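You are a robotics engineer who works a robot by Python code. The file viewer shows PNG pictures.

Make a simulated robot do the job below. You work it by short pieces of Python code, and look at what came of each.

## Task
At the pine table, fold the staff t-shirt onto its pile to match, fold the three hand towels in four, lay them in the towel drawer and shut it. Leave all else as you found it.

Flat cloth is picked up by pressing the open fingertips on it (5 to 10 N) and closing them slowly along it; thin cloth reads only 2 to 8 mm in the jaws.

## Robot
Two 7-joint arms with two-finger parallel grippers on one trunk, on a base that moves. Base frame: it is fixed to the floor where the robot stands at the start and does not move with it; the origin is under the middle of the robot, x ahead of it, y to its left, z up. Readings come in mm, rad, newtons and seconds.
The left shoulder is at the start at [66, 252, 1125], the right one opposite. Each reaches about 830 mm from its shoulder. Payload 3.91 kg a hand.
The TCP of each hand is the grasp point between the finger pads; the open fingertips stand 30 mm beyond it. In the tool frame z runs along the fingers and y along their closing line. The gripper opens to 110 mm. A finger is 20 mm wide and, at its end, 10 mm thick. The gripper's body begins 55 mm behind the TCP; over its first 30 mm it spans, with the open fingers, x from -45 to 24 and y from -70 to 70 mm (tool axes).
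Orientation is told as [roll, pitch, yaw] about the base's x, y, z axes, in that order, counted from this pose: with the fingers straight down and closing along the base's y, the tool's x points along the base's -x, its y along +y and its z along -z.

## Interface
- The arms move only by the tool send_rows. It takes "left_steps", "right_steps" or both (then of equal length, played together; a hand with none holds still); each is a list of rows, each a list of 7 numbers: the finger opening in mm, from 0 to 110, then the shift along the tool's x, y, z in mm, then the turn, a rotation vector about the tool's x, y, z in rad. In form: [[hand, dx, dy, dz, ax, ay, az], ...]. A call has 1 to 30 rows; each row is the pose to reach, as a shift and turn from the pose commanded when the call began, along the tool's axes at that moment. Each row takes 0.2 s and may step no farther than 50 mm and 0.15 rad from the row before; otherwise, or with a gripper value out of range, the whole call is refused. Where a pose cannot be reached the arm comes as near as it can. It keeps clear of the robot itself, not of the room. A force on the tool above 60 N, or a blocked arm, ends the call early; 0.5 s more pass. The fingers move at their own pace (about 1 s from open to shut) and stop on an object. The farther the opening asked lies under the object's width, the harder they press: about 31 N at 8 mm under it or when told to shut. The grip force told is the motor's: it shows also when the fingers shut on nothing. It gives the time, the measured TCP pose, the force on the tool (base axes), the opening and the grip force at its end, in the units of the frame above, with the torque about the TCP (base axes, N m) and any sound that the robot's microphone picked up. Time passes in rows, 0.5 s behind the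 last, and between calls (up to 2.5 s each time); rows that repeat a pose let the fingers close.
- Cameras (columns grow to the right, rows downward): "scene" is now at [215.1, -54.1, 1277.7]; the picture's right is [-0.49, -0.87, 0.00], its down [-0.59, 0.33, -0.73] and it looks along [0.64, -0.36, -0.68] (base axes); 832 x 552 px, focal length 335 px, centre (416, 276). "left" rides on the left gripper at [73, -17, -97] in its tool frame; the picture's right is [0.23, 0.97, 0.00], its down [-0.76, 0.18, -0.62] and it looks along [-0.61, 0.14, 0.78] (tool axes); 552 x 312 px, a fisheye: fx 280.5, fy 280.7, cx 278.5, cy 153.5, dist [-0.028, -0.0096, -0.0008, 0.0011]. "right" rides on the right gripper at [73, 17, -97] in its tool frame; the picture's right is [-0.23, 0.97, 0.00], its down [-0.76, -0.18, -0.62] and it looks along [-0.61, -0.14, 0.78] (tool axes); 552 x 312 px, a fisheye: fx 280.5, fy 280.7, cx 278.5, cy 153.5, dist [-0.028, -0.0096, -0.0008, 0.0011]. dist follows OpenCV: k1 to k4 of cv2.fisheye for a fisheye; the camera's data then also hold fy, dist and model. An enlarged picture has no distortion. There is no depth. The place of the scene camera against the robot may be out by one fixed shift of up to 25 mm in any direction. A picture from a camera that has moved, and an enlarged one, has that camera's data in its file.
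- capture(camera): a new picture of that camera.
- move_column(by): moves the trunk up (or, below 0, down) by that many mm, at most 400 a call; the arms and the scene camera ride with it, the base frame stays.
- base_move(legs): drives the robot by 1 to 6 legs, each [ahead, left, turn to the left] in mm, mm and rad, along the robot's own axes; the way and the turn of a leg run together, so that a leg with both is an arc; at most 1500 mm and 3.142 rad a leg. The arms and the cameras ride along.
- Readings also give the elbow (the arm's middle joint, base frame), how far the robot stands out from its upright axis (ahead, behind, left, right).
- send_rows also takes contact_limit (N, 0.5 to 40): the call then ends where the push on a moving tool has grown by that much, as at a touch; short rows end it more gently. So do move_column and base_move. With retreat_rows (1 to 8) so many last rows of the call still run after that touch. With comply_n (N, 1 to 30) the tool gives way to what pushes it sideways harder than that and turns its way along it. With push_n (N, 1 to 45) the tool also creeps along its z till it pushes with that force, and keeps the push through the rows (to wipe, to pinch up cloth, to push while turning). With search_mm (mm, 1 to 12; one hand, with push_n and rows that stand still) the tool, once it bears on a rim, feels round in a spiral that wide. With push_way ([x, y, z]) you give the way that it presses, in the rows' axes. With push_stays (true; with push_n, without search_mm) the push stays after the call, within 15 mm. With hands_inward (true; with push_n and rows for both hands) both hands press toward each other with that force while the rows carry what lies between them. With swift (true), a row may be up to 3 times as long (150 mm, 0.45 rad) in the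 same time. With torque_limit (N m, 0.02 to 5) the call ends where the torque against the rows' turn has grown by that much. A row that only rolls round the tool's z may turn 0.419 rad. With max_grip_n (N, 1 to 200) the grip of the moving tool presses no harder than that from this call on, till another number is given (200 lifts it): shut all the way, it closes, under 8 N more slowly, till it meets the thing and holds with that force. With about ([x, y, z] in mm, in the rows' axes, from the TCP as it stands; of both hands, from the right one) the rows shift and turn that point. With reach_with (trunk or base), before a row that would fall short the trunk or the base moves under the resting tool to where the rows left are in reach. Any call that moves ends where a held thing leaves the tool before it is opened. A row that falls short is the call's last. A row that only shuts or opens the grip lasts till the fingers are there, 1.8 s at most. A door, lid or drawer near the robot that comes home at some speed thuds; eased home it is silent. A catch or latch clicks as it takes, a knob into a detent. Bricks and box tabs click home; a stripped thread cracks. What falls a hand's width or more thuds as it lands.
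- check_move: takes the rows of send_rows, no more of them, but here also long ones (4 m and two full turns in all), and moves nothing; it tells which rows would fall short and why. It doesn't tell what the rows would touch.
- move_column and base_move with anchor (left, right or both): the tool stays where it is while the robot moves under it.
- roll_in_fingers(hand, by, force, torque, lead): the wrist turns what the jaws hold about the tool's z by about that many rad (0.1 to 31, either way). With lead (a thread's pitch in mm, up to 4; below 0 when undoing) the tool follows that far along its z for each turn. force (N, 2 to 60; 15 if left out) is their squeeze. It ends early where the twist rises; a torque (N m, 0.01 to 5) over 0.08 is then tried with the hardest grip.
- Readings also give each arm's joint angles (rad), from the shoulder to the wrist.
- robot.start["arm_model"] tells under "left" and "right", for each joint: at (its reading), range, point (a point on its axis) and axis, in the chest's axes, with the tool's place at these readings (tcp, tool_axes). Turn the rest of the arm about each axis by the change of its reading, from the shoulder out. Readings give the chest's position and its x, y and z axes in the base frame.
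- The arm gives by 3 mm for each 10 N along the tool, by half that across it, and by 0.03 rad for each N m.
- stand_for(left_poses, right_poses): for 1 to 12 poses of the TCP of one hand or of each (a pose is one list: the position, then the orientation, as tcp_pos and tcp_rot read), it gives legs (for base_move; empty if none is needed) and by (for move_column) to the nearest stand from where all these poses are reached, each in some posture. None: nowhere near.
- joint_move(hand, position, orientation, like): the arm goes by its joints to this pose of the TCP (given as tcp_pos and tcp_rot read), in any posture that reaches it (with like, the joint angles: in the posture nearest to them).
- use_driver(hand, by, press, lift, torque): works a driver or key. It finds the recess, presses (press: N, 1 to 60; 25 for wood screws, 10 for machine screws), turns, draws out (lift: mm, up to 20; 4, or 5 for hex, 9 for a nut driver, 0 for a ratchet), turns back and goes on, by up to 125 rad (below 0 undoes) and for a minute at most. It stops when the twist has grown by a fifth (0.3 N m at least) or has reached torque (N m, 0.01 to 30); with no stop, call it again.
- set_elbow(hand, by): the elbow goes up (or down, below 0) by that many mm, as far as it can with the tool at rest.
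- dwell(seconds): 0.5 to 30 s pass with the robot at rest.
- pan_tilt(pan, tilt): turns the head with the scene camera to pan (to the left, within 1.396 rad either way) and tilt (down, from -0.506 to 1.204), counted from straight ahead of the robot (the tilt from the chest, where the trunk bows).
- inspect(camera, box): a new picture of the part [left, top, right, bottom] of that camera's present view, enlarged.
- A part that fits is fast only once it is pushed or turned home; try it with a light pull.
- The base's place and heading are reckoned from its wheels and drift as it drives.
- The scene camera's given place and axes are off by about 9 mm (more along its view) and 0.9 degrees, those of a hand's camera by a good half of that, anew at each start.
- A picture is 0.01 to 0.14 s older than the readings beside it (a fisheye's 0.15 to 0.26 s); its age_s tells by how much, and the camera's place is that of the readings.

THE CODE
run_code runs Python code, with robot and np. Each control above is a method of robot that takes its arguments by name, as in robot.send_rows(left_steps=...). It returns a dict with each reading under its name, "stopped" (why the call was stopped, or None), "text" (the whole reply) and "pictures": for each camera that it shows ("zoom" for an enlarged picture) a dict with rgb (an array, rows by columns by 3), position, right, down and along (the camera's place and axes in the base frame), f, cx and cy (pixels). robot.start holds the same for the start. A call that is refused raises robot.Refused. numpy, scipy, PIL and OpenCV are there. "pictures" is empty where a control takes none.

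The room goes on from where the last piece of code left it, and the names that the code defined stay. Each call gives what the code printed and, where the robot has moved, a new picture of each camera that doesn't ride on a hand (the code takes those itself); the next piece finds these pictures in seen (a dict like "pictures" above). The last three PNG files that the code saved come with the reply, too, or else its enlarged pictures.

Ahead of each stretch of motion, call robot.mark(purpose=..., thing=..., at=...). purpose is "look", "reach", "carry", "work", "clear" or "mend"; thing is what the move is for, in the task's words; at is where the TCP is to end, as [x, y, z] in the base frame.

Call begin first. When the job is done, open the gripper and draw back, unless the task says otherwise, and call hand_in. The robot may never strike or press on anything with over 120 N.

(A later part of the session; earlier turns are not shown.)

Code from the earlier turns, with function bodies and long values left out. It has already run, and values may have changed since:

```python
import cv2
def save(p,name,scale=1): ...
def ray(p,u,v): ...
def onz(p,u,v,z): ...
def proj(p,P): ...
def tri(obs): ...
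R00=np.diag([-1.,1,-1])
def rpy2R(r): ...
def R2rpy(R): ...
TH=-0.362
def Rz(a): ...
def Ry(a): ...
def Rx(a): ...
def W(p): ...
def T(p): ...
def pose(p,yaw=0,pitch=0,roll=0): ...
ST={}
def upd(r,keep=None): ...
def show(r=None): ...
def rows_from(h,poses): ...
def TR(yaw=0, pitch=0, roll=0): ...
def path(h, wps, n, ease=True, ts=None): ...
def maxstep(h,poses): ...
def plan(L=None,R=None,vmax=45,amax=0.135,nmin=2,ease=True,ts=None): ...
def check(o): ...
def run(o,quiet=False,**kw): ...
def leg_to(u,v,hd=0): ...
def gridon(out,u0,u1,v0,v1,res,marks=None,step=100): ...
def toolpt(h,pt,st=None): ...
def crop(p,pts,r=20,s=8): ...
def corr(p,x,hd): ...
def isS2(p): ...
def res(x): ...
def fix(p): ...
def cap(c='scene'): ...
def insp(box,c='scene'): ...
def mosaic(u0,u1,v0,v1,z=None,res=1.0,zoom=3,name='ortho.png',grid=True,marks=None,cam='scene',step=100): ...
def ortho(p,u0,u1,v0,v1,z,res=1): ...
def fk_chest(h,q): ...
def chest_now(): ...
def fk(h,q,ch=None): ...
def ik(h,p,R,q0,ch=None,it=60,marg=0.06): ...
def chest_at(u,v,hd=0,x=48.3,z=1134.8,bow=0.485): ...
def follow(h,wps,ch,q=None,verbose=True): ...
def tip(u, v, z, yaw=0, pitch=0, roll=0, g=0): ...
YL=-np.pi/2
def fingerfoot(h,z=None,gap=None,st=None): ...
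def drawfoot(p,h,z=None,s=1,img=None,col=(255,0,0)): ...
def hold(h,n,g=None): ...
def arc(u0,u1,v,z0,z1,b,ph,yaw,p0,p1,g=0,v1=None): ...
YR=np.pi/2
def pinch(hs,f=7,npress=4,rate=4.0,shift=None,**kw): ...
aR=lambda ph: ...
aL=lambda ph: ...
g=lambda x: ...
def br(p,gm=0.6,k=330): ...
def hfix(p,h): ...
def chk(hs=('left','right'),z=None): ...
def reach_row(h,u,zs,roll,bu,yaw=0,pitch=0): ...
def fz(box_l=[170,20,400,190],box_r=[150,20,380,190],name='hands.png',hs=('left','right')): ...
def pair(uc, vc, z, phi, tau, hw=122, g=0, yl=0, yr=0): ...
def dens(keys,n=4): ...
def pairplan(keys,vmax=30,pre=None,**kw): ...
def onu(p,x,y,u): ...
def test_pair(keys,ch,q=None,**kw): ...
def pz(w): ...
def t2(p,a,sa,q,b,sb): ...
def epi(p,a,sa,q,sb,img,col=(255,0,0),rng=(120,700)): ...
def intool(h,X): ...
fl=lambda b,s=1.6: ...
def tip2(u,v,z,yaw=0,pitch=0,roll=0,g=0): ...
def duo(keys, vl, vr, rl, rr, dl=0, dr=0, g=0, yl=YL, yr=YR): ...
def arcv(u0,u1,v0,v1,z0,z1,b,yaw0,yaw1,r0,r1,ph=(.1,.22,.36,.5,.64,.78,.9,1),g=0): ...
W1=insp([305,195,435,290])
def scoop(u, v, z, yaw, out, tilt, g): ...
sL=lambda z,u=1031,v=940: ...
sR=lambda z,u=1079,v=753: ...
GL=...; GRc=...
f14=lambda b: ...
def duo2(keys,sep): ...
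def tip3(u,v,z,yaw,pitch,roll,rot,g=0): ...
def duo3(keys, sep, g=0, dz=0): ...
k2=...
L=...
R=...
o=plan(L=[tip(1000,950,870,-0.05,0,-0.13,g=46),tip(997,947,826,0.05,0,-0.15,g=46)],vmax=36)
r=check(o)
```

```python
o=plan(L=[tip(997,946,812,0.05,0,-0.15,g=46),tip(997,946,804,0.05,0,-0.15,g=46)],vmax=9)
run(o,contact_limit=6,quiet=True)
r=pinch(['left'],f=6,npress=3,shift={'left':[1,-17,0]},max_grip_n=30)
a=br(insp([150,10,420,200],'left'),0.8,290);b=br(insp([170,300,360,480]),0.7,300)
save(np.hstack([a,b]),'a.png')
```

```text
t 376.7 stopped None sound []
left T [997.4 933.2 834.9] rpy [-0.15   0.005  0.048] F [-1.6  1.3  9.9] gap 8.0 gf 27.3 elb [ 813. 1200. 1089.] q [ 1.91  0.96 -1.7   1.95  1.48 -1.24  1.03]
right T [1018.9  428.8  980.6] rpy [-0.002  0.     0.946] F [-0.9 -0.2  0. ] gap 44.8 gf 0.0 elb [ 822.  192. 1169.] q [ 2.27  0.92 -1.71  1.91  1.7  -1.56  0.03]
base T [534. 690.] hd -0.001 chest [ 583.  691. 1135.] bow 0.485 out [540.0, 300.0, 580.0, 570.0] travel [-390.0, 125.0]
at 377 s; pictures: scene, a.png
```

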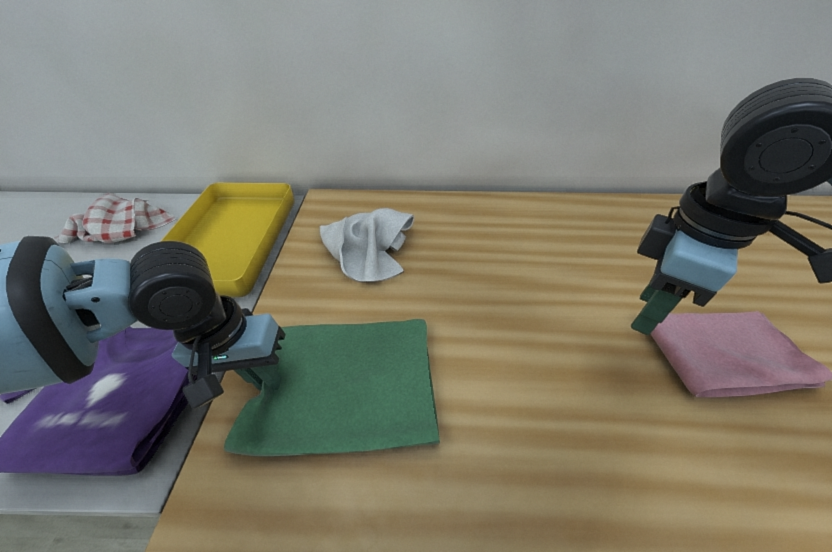

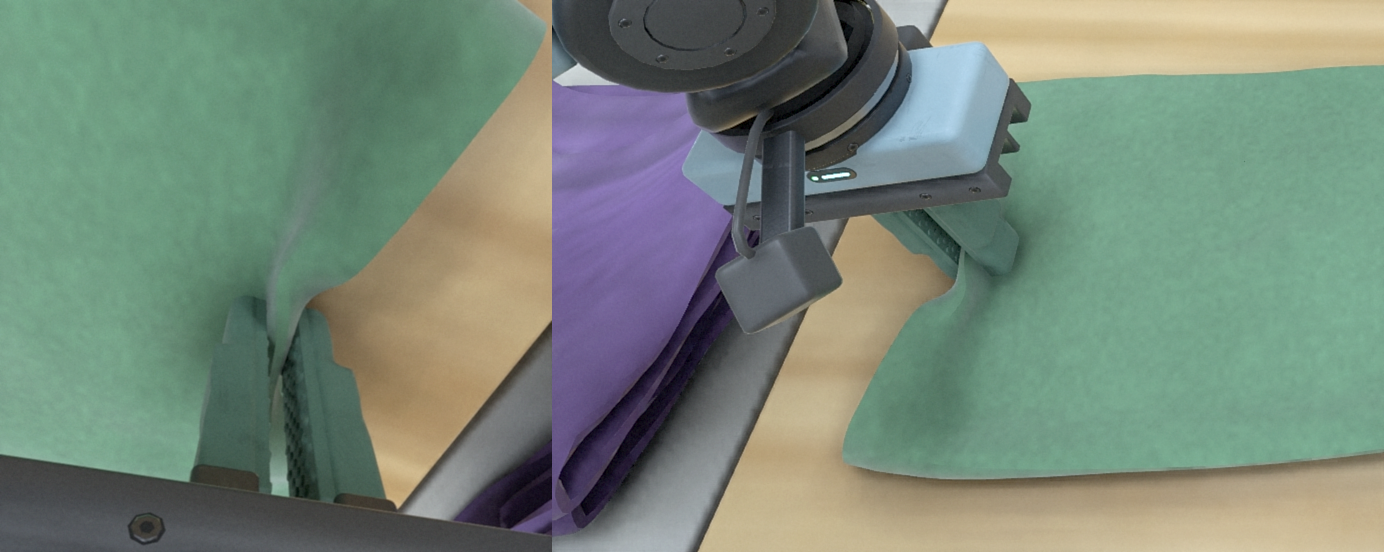

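```python
o=plan(L=arcv(997,1015,929,731,805,826,88,0.05,0.07,-0.15,0.7),vmax=22)
r=check(o)
if 'every row' in r['text']:
    robot.mark(purpose='work',thing='green hand towel',at=list(o['left'][-1][0]))
    run(o)
    M=mosaic(850,1200,600,950,z=815,res=0.5,zoom=2,step=50)
    save(br(insp([100,0,460,215],'left'),0.8,290),'a.png',1.3)
```

```text
20 rows: every row is in reach
t 381.2 stopped None sound []
left T [1014.8  711.6  845. ] rpy [ 0.695 -0.04   0.057] F [-0.5 -0.2  0.7] gap 7.6 gf 25.5 elb [ 924.  858. 1112.] q [ 2.05 -0.18 -2.02  1.2   1.6  -1.83  1.43]
right T [1019.4  429.   980.7] rpy [-0.002  0.     0.946] F [-0.6 -0.1  0.3] gap 44.8 gf 0.1 elb [ 822.  192. 1170.] q [ 2.27  0.92 -1.71  1.91  1.7  -1.56  0.03]
base T [534. 690.] hd -0.001 chest [ 584.  691. 1136.] bow 0.483 out [540.0, 290.0, 320.0, 570.0] travel [-390.0, 125.0]
at 381 s; pictures: scene, ortho.png, a.png
```

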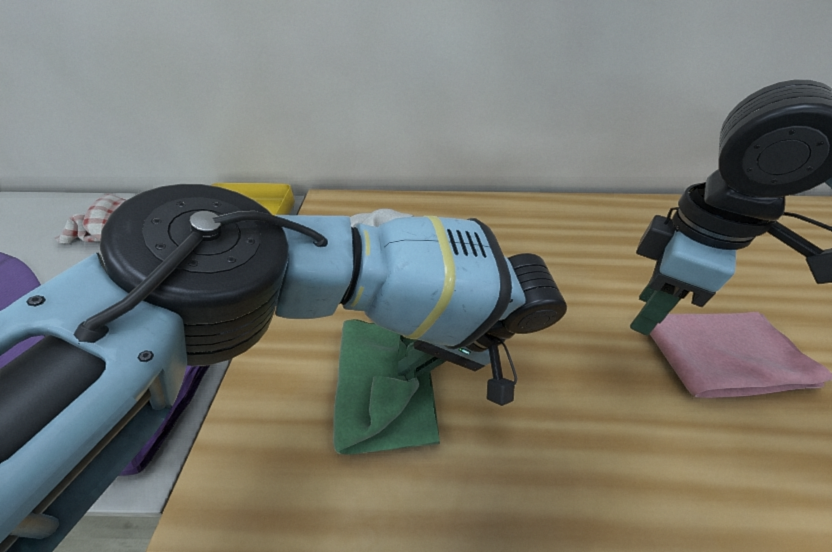

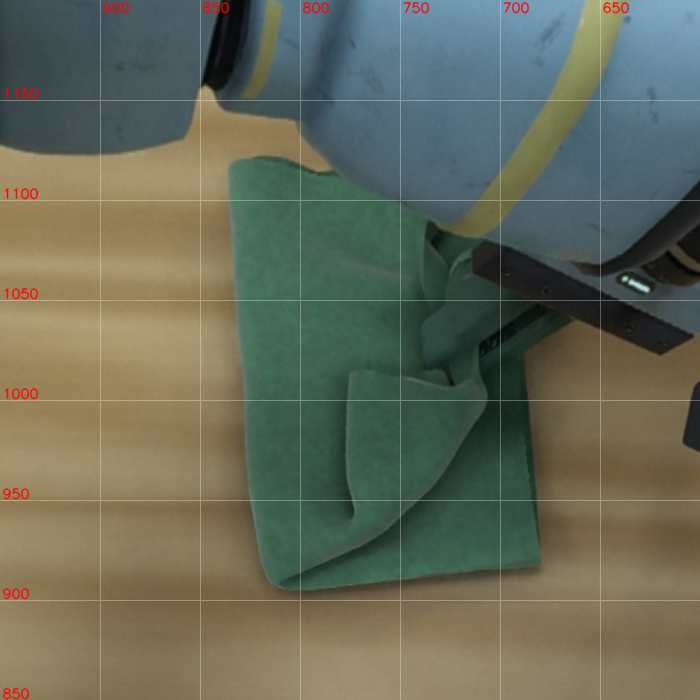

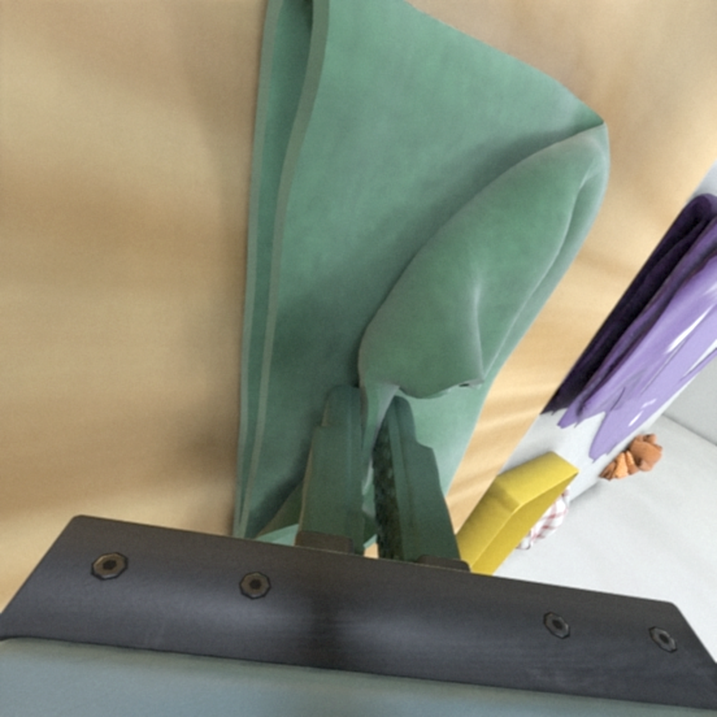

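```python
o=plan(L=[tip(1015,712,832,0.07,0,0.58,g=26),tip(1015,697,852,0.07,0,0.42,g=26),tip(1010,725,910,0.07,0,0.25,g=34),tip(985,850,950,0.0,0,0,g=46)],vmax=40,ts=[1.2,2.2,3.5,6])
o['left']=hold('left',0,[17,26])+[(p,R,max(g,26)) for p,R,g in o['left']]
r=check(o)
if 'every row' in r['text']:
    robot.mark(purpose='clear',thing='green hand towel',at=list(o['left'][-1][0]))
    run(o)
    M=mosaic(850,1200,600,950,z=815,res=0.5,zoom=2,step=50)
    save(br(cap('left'),0.8,290),'a.png',2)
```

```text
14 rows: every row is in reach
t 384.9 stopped None sound []
left T [984.9 849.1 980.5] rpy [-0.     0.002 -0.001] F [-0.3  0.2  0.5] gap 44.8 gf 0.1 elb [ 870. 1136. 1175.] q [ 2.24  0.7  -1.66  2.    1.72 -1.54  1.28]
right T [1019.4  428.7  980.5] rpy [-0.002  0.     0.946] F [-0.6 -0.4  0.1] gap 44.8 gf 0.1 elb [ 822.  191. 1170.] q [ 2.27  0.92 -1.71  1.91  1.7  -1.56  0.03]
base T [534. 690.] hd -0.001 chest [ 584.  691. 1136.] bow 0.483 out [540.0, 290.0, 510.0, 570.0] travel [-390.0, 125.0]
at 385 s; pictures: scene, ortho.png, a.png
```

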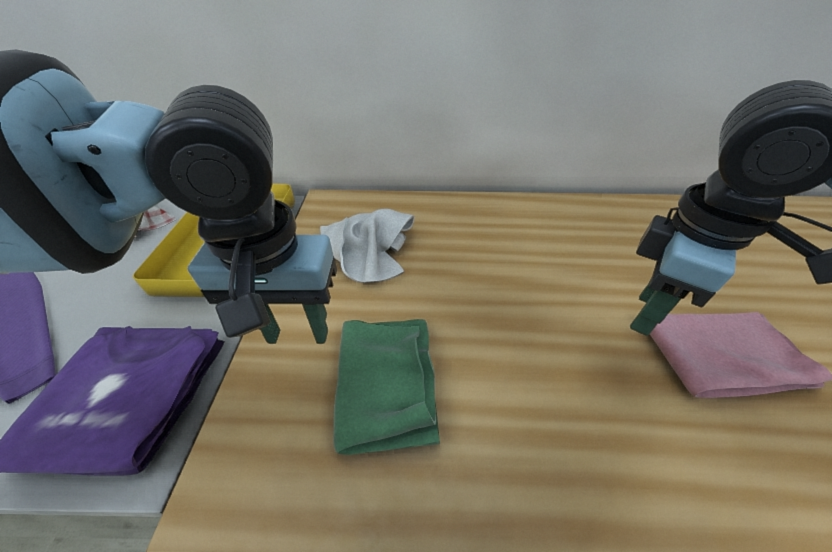

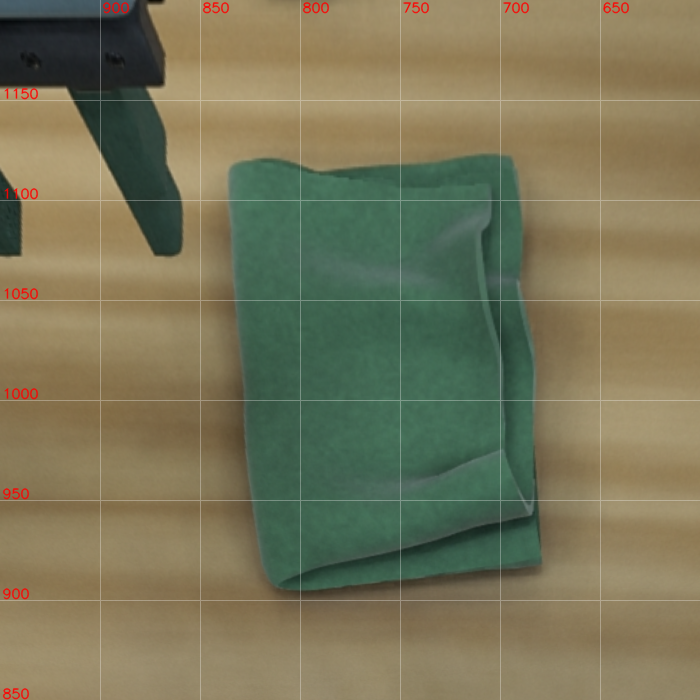

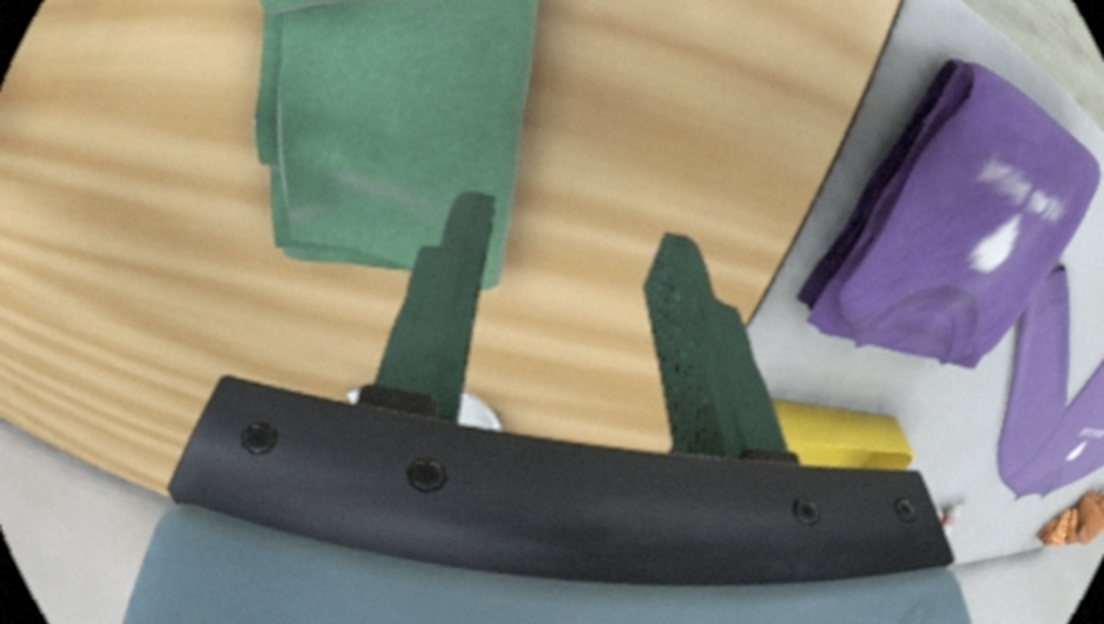

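```python
a=insp([315,305,465,465]);b=insp([70,0,300,130],'left');c=insp([400,30,552,200],'right')
save(br(a,0.7,300),'a.png',1.5);save(np.hstack([br(b,0.8,290)[::-1,::-1],br(c,0.8,290)[::-1,::-1]]),'b.png',1.3)
```

```text
at 385 s; pictures: a.png, b.png
```

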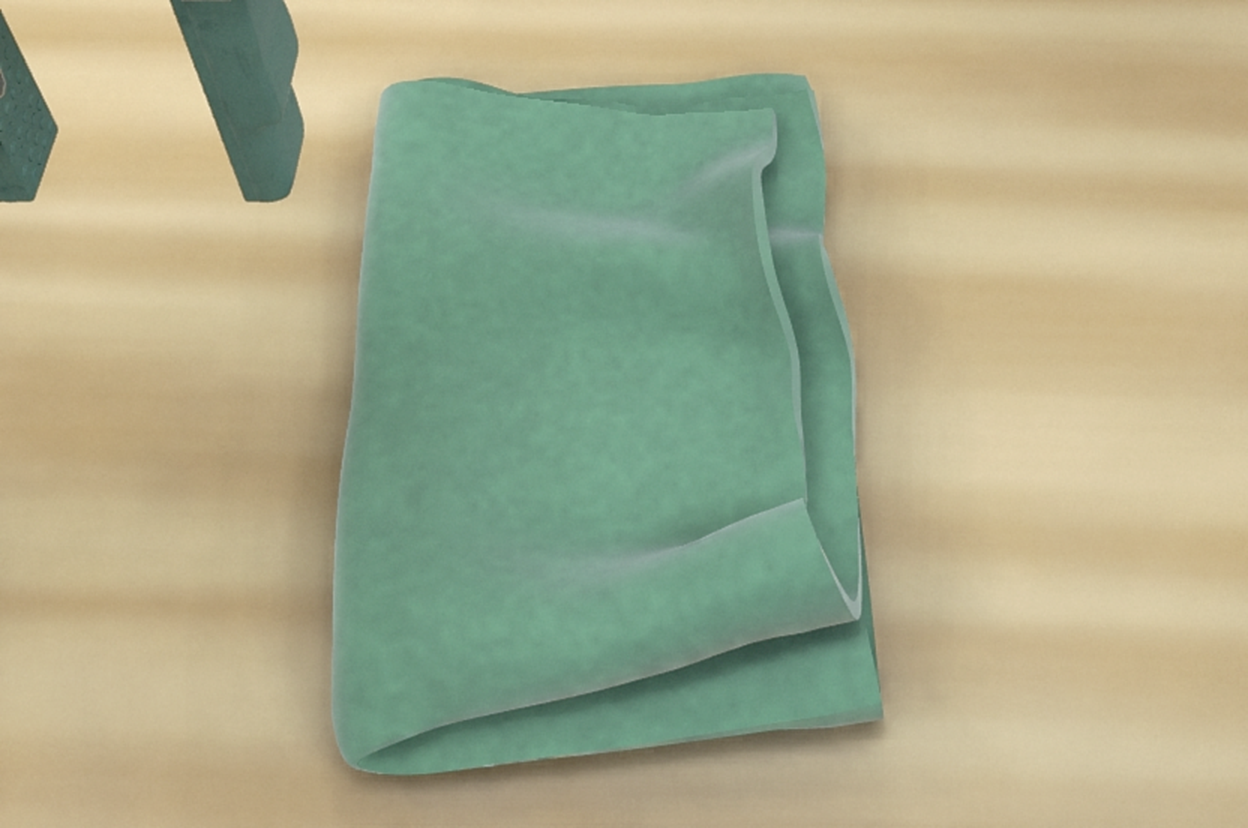

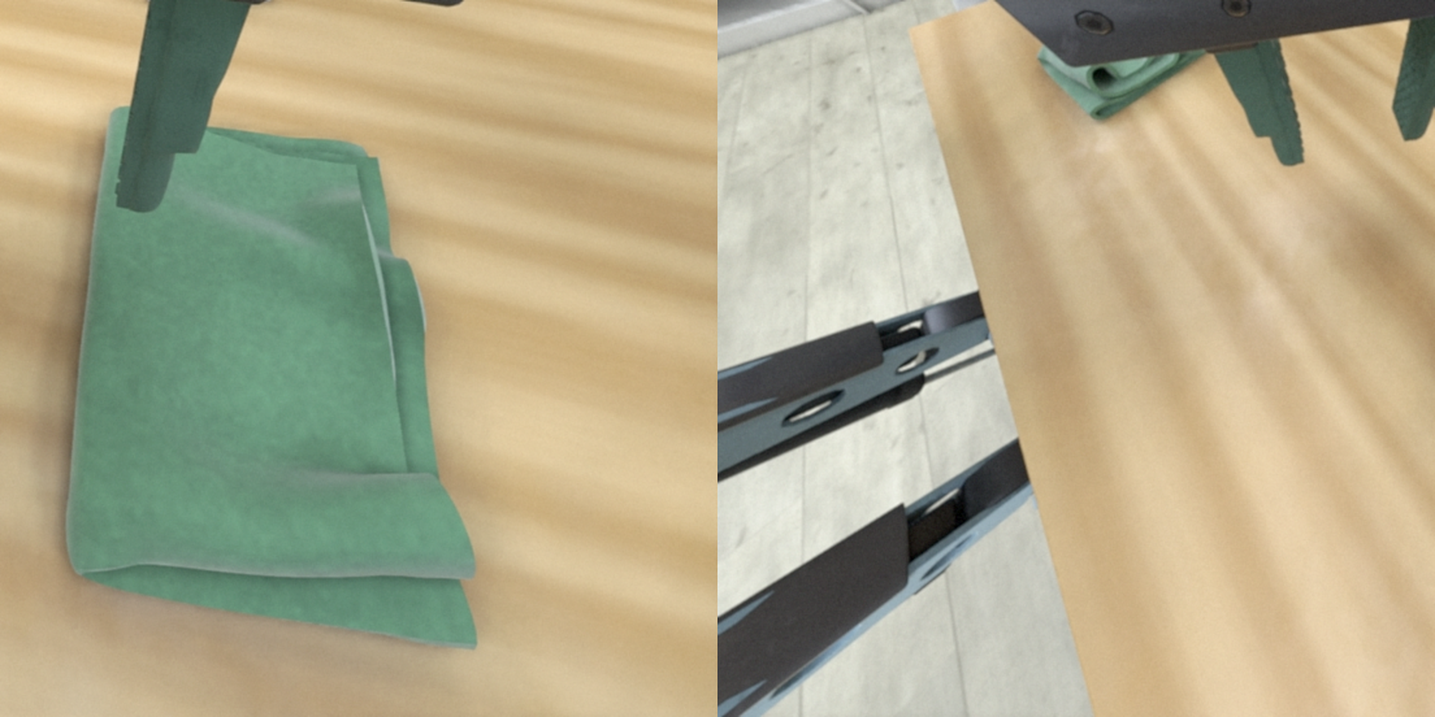

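```python
print('Wa',t2(W1,(918,668),1.5,GRc,f14((327,702)),1.4),T(onz(W1,918/1.5,664/1.5,808)).round())
print('Wb',t2(W1,(422,193),1.5,GRc,f14((470,497)),1.4),t2(W1,(422,193),1.5,GL,f14((237,628)),1.4))
print('left bend',t2(W1,(190,272),1.5,GRc,f14((463,456)),1.4),t2(W1,(190,272),1.5,GL,f14((247,770)),1.4))
print('edge',t2(W1,(365,470),1.5,GL,f14((385,640)),1.4))
for pt in((755,490),(760,735),(560,755)):print(T(onz(W1,pt[0]/1.5,pt[1]/1.5,808)).round())
a=cv2.resize(br(GL,1.2,270)[::-1,::-1],None,fx=1.4,fy=1.4)[430:773,200:470];b=cv2.resize(br(GRc,1.2,270)[::-1,::-1],None,fx=1.4,fy=1.4)[430:773,280:550]
save(np.hstack([a,b]),'a.png',2.6)
```

```text
Wa (array([1227.,  732.,  827.]), np.float64(1.2)) [1249.  734.  808.]
Wb (array([1336.,  851.,  877.]), np.float64(1.0)) (array([1382.,  865.,  843.]), np.float64(2.6))
left bend (array([1353.,  916.,  842.]), np.float64(0.5)) (array([1376.,  930.,  818.]), np.float64(6.9))
edge (array([1246.,  865.,  855.]), np.float64(15.2))
[1310.  776.  808.]
[1226.  769.  808.]
[1220.  814.  808.]
at 385 s; pictures: a.png
```

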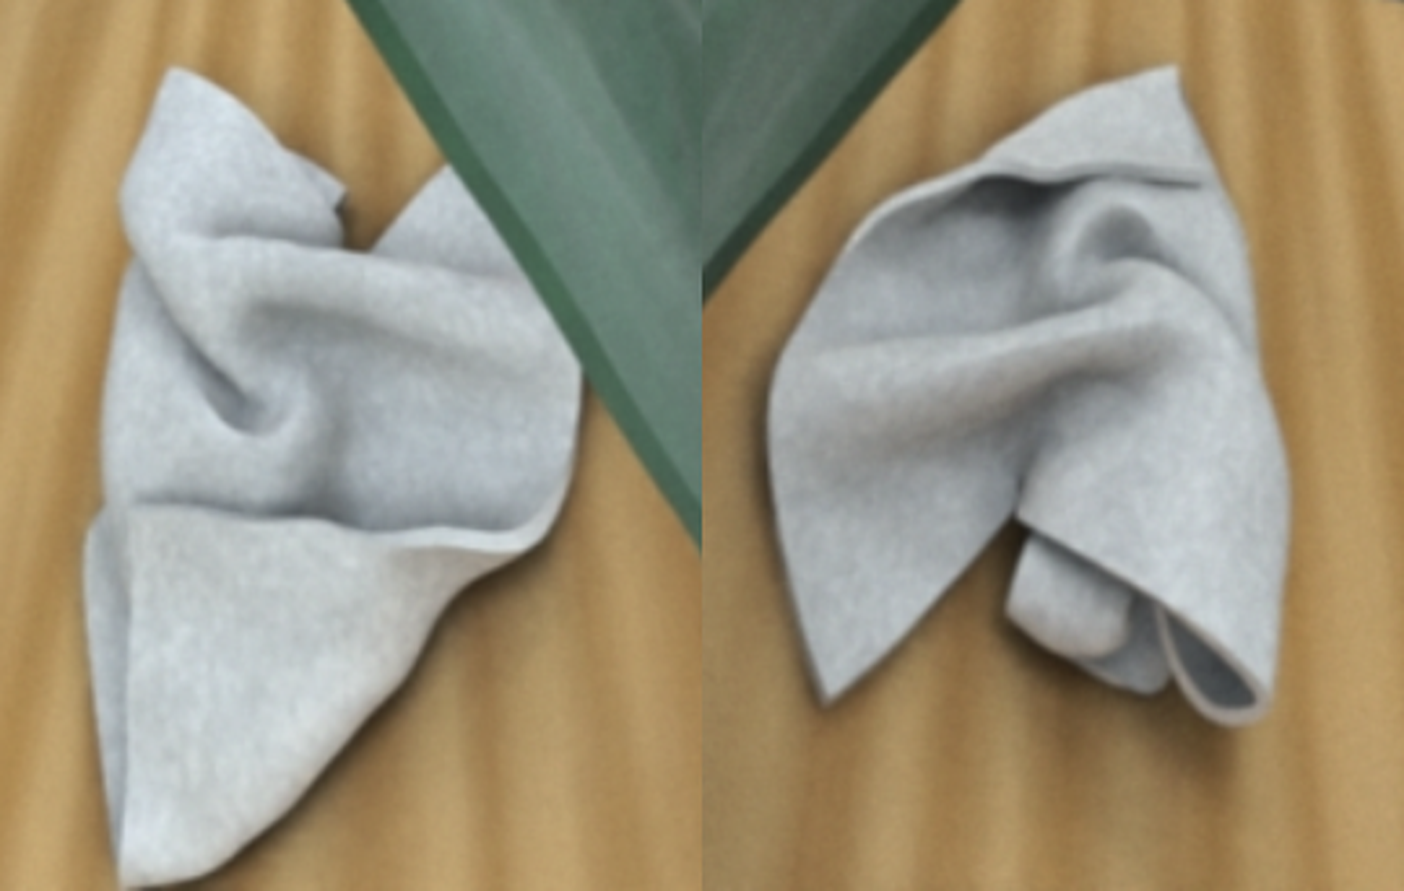

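```python
robot.mark(purpose='reach',thing='white hand towel',at=list(W([1248,752,850])))
r=upd(robot.base_move(legs=[leg_to(605,570)]));show(r)
W2=cap()
sW=lambda z,u=1247,v=752:scoop(u,v,z,-0.25,(-0.25,-0.97),0.09,44)
o=plan(L=[sW(905,1215,745),sW(830)],vmax=40)
r=check(o)
if 'every row' in r['text'] and not ST['stopped']:
    run(o);chk(('left',),z=804)
```

```text
t 387.0 stopped None sound []
left T [1056.7  727.4  980.3] rpy [0.002 0.003 0.001] F [-0.4 -0.1  0.3] gap 44.8 gf 0.1 elb [ 941. 1013. 1175.] q [ 2.24  0.7  -1.66  1.99  1.72 -1.54  1.28]
right T [1091.1  306.7  980.5] rpy [-0.002  0.     0.946] F [-0.9 -0.   0. ] gap 44.8 gf 0.1 elb [ 893.   70. 1170.] q [ 2.27  0.92 -1.71  1.91  1.7  -1.56  0.03]
base T [609. 570.] hd 0.0 chest [ 655.  569. 1136.] bow 0.483 out [540.0, 290.0, 510.0, 570.0] travel [-391.0, 124.0]
8 rows: every row is in reach
t 389.1 stopped None sound []
left T [1246.6  749.8  859.6] rpy [ 0.086  0.    -0.251] F [-0.8 -0.1  0.5] gap 44.8 gf 0.1 elb [ 994.  908. 1107.] q [ 2.    0.35 -1.75  1.06  1.55 -1.41  0.47]
right T [1090.8  306.8  980.8] rpy [-0.002  0.     0.946] F [-0.8  0.   0.2] gap 44.8 gf 0.0 elb [ 893.   70. 1171.] q [ 2.26  0.92 -1.71  1.91  1.7  -1.56  0.03]
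base T [609. 570.] hd 0.0 chest [ 655.  569. 1137.] bow 0.481 out [690.0, 290.0, 410.0, 570.0] travel [-391.0, 124.0]
at 389 s; pictures: scene, chk.png
```

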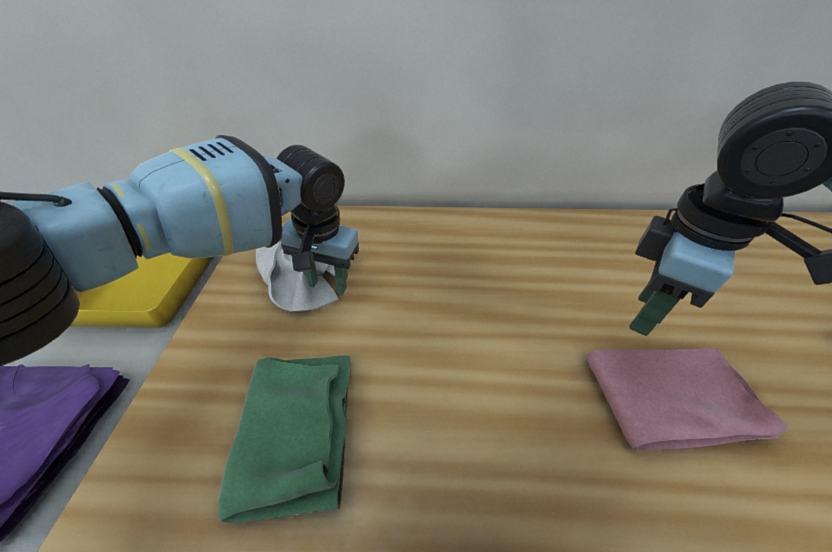

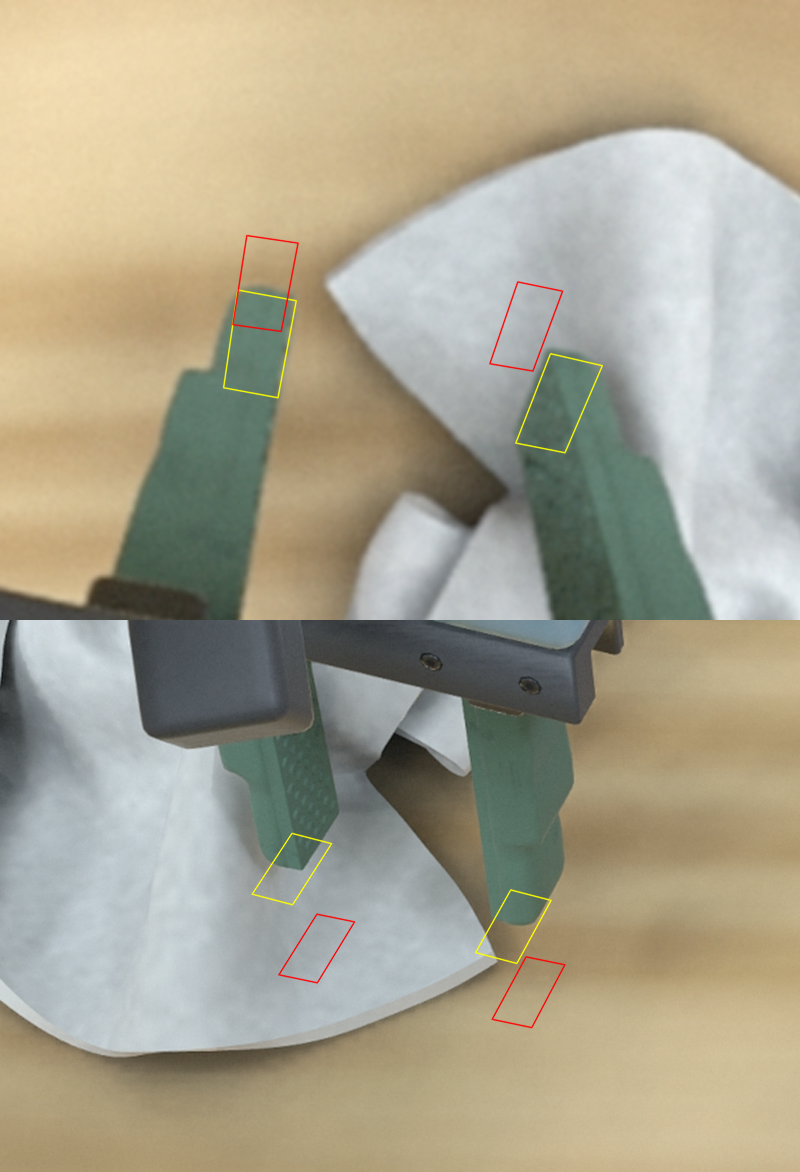

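```python
o=plan(L=[sW(812,1248,756),sW(803,1248,756)],vmax=10)
run(o,contact_limit=6,quiet=True)
r=pinch(['left'],f=6,npress=3,shift={'left':[4,15,0]},max_grip_n=30)
fz([150,10,420,200],hs=('left',))
o=plan(L=[sW(845,1254,773)[:2]+(0,),tip2(1262,785,1020,-0.7,-0.2,-0.1),tip2(1262,770,1200,-1.3,-0.5,-0.3),tip2(1250,720,1365,YL,-0.85,-0.4)],vmax=42)
r=check(o)
```

```text
t 393.6 stopped None sound []
left T [1251.6  767.5  830.2] rpy [ 0.087  0.    -0.252] F [-1.1 -1.5  6.2] gap 4.8 gf 6.0 elb [ 992.  910. 1089.] q [ 1.95  0.35 -1.75  1.    1.52 -1.37  0.42]
right T [1090.3  306.6  980.9] rpy [-0.002  0.     0.946] F [-0.8 -0.1  0.3] gap 44.8 gf 0.0 elb [ 893.   70. 1171.] q [ 2.26  0.92 -1.71  1.91  1.7  -1.56  0.03]
base T [609. 570.] hd 0.0 chest [ 654.  569. 1137.] bow 0.481 out [700.0, 290.0, 410.0, 570.0] travel [-391.0, 124.0]
19 rows: every row is in reach
at 394 s; pictures: scene, hands.png
```

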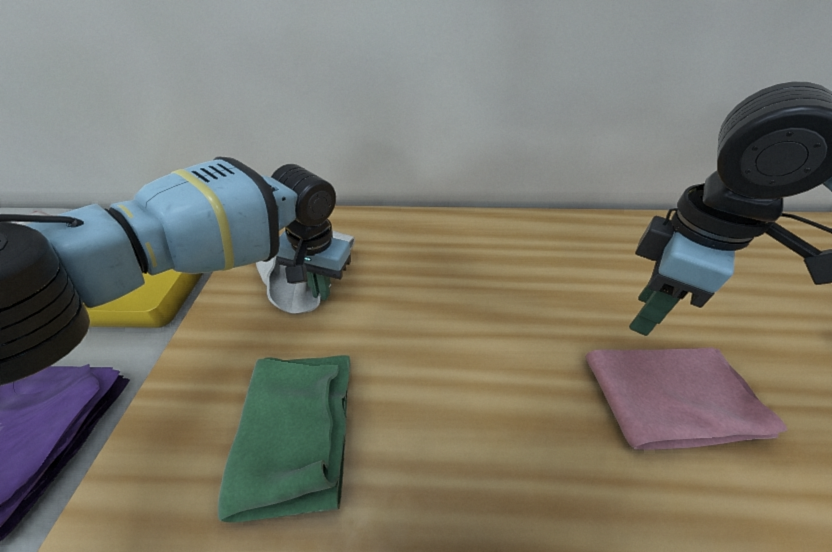

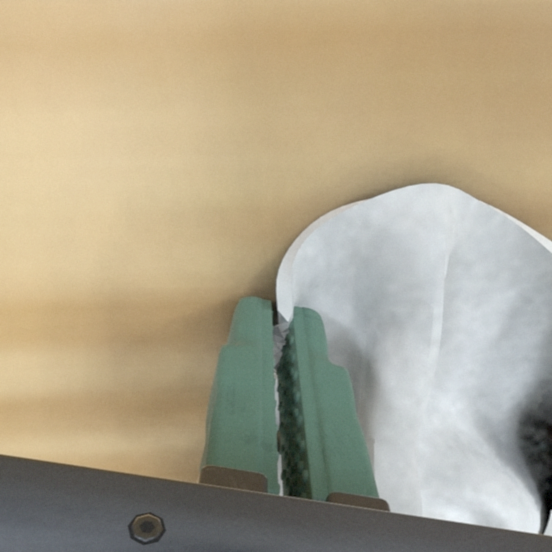

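```python
robot.mark(purpose='carry',thing='white hand towel',at=list(W([1070,580,1385])))
r=run(o)
if not r['stopped'] and ST['left_finger_gap']>2:
    r=upd(robot.base_move(legs=[leg_to(425,420)]));show(r)
```

```text
t 397.9 stopped None sound []
left T [1228.8  730.8 1381. ] rpy [ 0.89  -0.253 -1.876] F [0.1 0.5 0. ] gap 4.8 gf 5.5 elb [ 925.  961. 1295.] q [ 2.61  0.52 -1.27  1.19  1.6  -1.38 -0.97]
right T [1090.8  306.9  980.6] rpy [-0.002  0.     0.946] F [-0.8  0.  -0.2] gap 44.8 gf 0.1 elb [ 893.   70. 1169.] q [ 2.26  0.92 -1.7   1.91  1.7  -1.56  0.03]
base T [609. 570.] hd 0.0 chest [ 655.  569. 1136.] bow 0.483 out [650.0, 290.0, 470.0, 570.0] travel [-391.0, 124.0]
t 400.5 stopped None sound []
left T [1039.6  579.7 1381.3] rpy [ 0.89  -0.255 -1.878] F [-0.   0.1 -0.1] gap 4.8 gf 5.8 elb [ 737.  812. 1294.] q [ 2.61  0.52 -1.27  1.19  1.6  -1.38 -0.97]
right T [900.9 155.9 981.1] rpy [-0.002  0.     0.945] F [-0.8  0.  -0.2] gap 44.8 gf 0.0 elb [ 703.  -80. 1169.] q [ 2.26  0.92 -1.7   1.91  1.7  -1.56  0.03]
base T [421. 420.] hd 0.0 chest [ 465.  419. 1136.] bow 0.482 out [650.0, 300.0, 470.0, 570.0] travel [-391.0, 124.0]
at 401 s; pictures: scene
```

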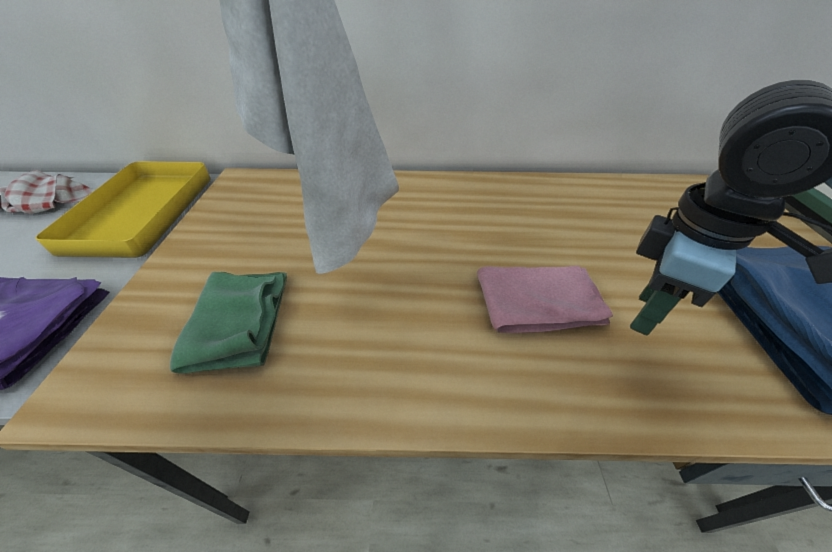

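```python
o=plan(R=[tip(980,230,990,1.3,0,0.7,g=46),tip(1060,330,1020,YR,0,1.45,g=46)],vmax=40)
r=check(o)
if 'every row' in r['text']:
    robot.mark(purpose='reach',thing='white hand towel',at=list(o['right'][-1][0]))
    run(o)
```

```text
15 rows: every row is in reach
t 407.6 stopped None sound []
left T [1039.8  580.  1380.9] rpy [ 0.888 -0.255 -1.878] F [0.2 0.2 0.1] gap 4.8 gf 4.7 elb [ 736.  811. 1294.] q [ 2.61  0.52 -1.27  1.19  1.6  -1.38 -0.97]
right T [1060.3  299.8 1023.2] rpy [ 0.018 -1.449  1.549] F [ 0.5 -1.   0.8] gap 44.8 gf 0.1 elb [ 765.   21. 1024.] q [ 1.65  0.53 -1.    1.04  2.49 -1.2  -1.4 ]
base T [421. 420.] hd 0.0 chest [ 466.  419. 1136.] bow 0.483 out [700.0, 300.0, 470.0, 480.0] travel [-391.0, 124.0]
at 408 s; pictures: scene
```

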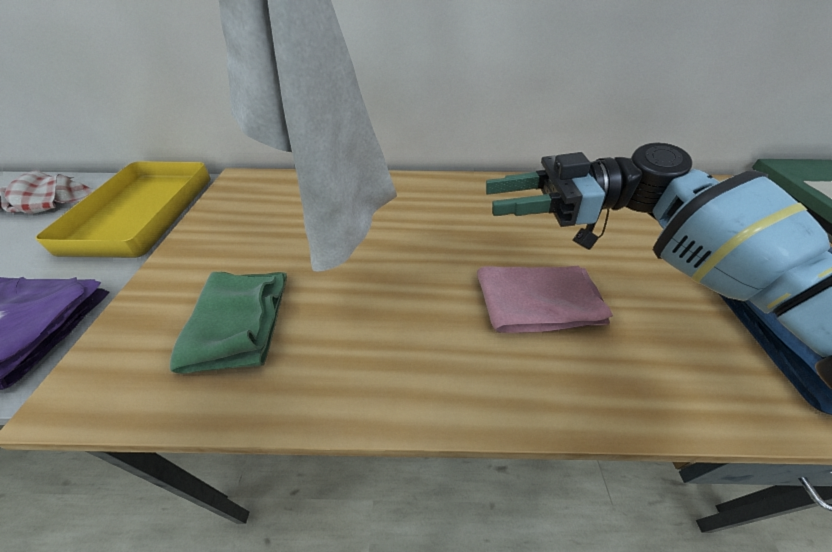

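```python
p=insp([215,0,435,290]);save(br(p,1.0,290),'a.png',1.6)
R1=hfix(insp([130,0,420,60],'right'),'right');save(br(R1,1.1,280)[::-1,::-1],'b.png',1.6)
```

```text
at 408 s; pictures: a.png, b.png
```

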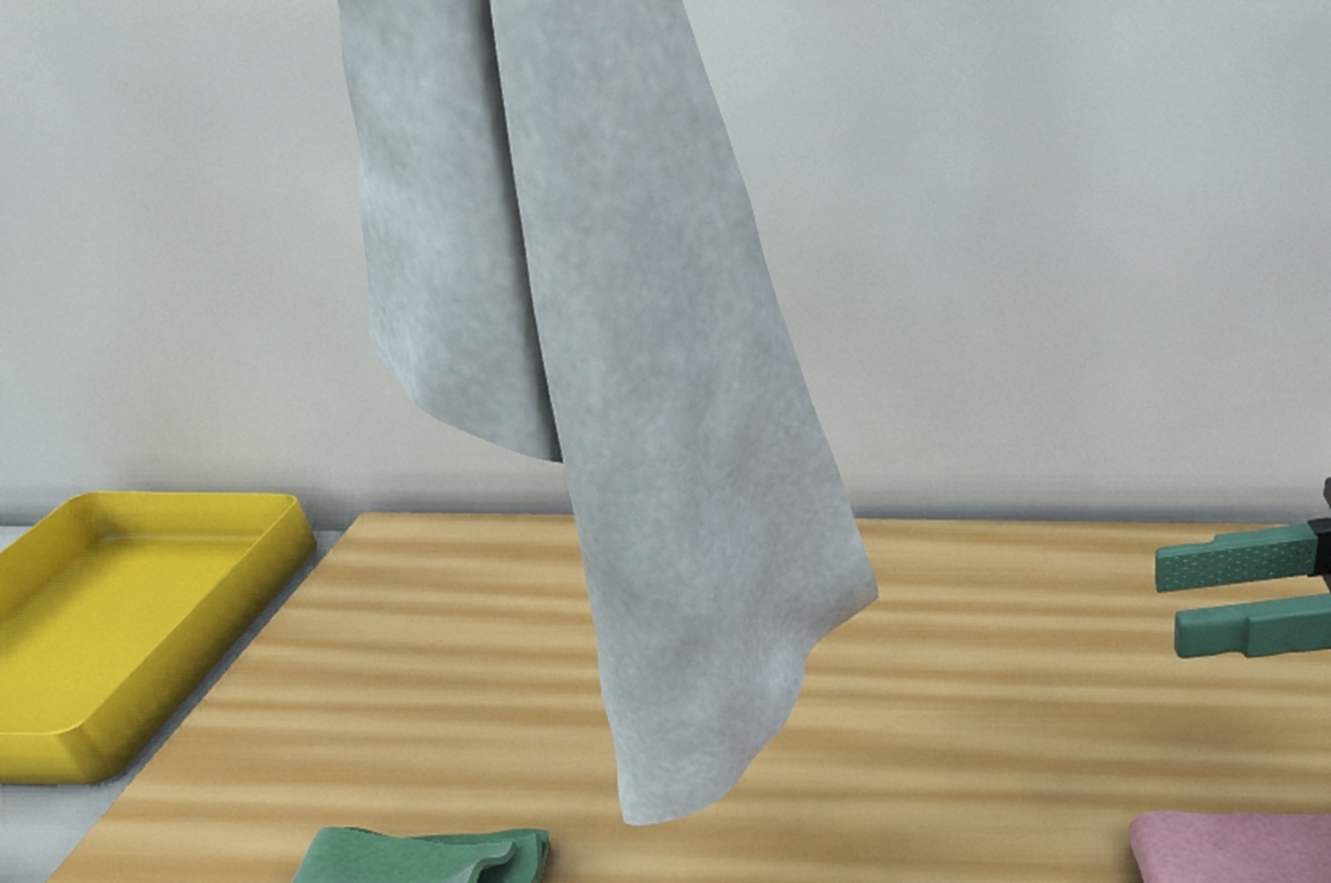

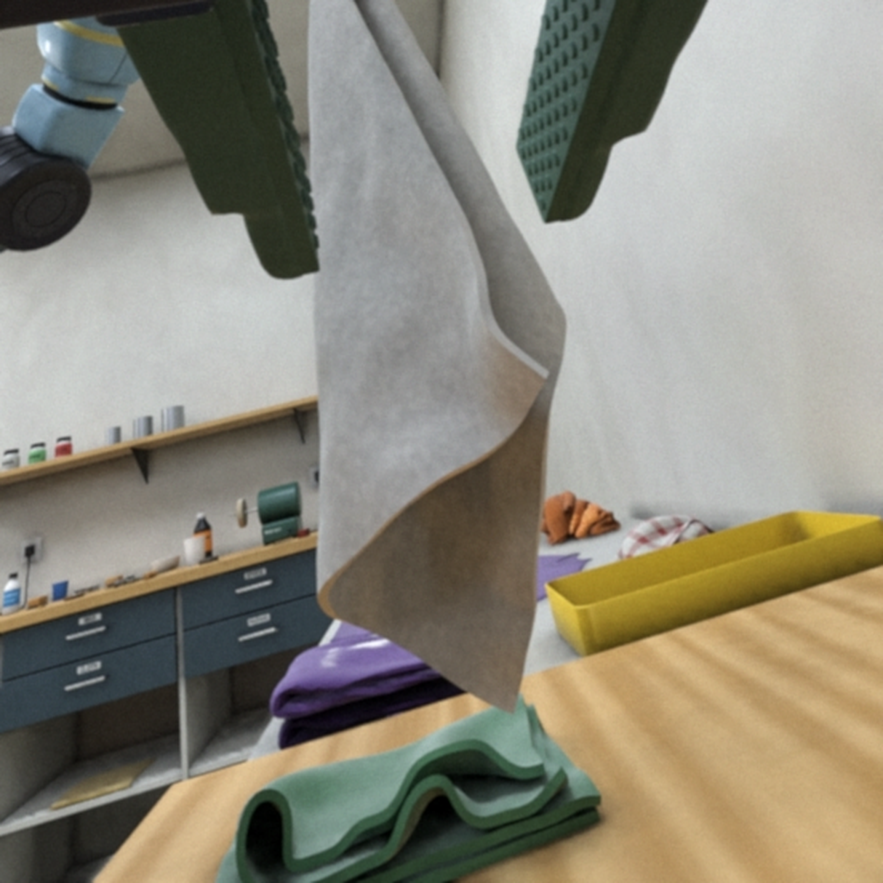

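```python
print('corner',t2(p,(877,595),1.6,R1,fl((547,374)),1.6))
print('edge bend',t2(p,(877,595),1.6,R1,fl((492,320)),1.6))
print('hem',t2(p,(805,660),1.6,R1,fl((500,445)),1.6),t2(p,(805,660),1.6,R1,fl((440,485)),1.6),t2(p,(630,824),1.6,R1,fl((328,612)),1.6))
img=cv2.resize(br(R1,1.1,280),None,fx=1.6,fy=1.6)
for a,c in(((877,595),(255,0,0)),((805,660),(0,200,0)),((855,520),(0,0,255)),((630,824),(255,0,255))): epi(p,a,1.6,R1,1.6,img,c,(300,650))
save(img[::-1,::-1],'b.png')
```

```text
corner (array([1108.,  472.,  997.]), np.float64(0.6))
edge bend (array([1089.,  469., 1016.]), np.float64(5.4))
hem (array([1087.,  509.,  976.]), np.float64(3.0)) (array([1065.,  507.,  977.]), np.float64(8.5)) (array([1002.,  590.,  935.]), np.float64(1.1))
at 408 s; pictures: b.png
```

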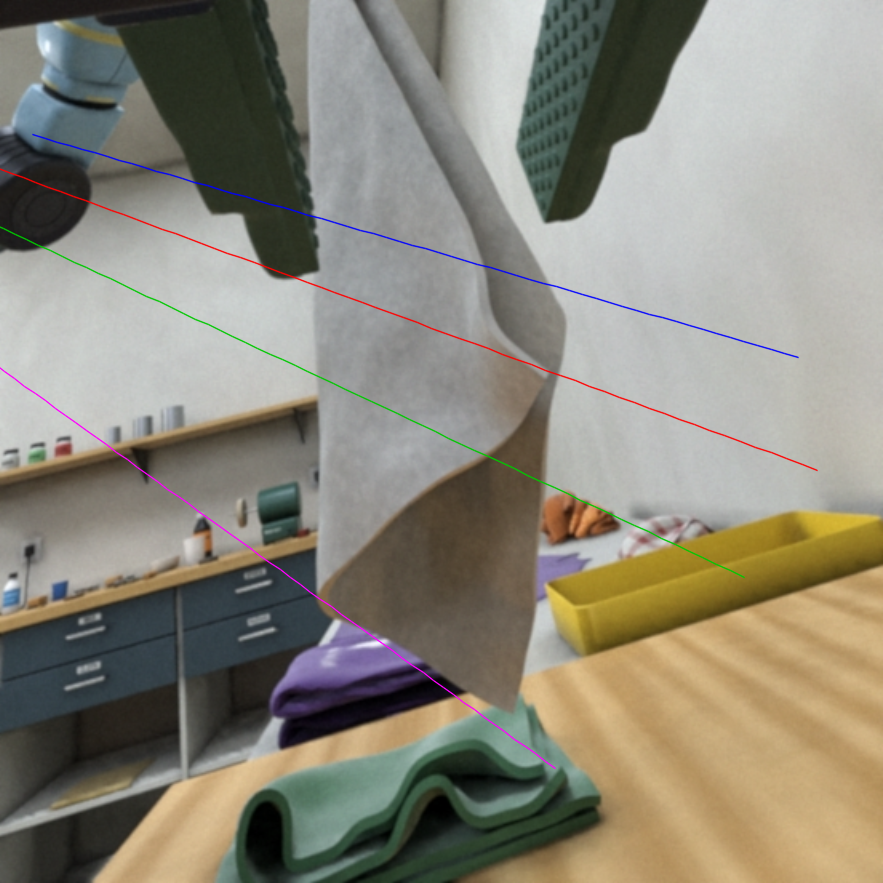

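```python
o=plan(R=[tip(1090,420,1006,YR,0,1.45,g=60),tip(1092,502,1003,YR,0,1.45,g=60)],vmax=32)
r=check(o)
if 'every row' in r['text']:
    run(o)
    R2=hfix(insp([130,20,430,250],'right'),'right');p2=insp([330,150,450,230])
    save(np.hstack([br(R2,1.0,280)[::-1,::-1],br(p2,1.0,290)]),'b.png')
```

```text
7 rows: every row is in reach
t 410.1 stopped None sound []
left T [1039.9  580.2 1380.7] rpy [ 0.888 -0.255 -1.878] F [-0.   0.1  0. ] gap 4.8 gf 4.9 elb [ 736.  811. 1294.] q [ 2.61  0.52 -1.27  1.19  1.6  -1.38 -0.97]
right T [1092.6  472.  1006.3] rpy [ 0.012 -1.449  1.558] F [ 0.3 -1.1  1. ] gap 59.6 gf 0.1 elb [ 805.  169. 1040.] q [ 1.75  0.07 -1.05  0.62  2.42 -1.12 -1.49]
base T [421. 420.] hd 0.0 chest [ 466.  419. 1136.] bow 0.483 out [730.0, 290.0, 470.0, 330.0] travel [-391.0, 124.0]
at 411 s; pictures: scene, b.png
```

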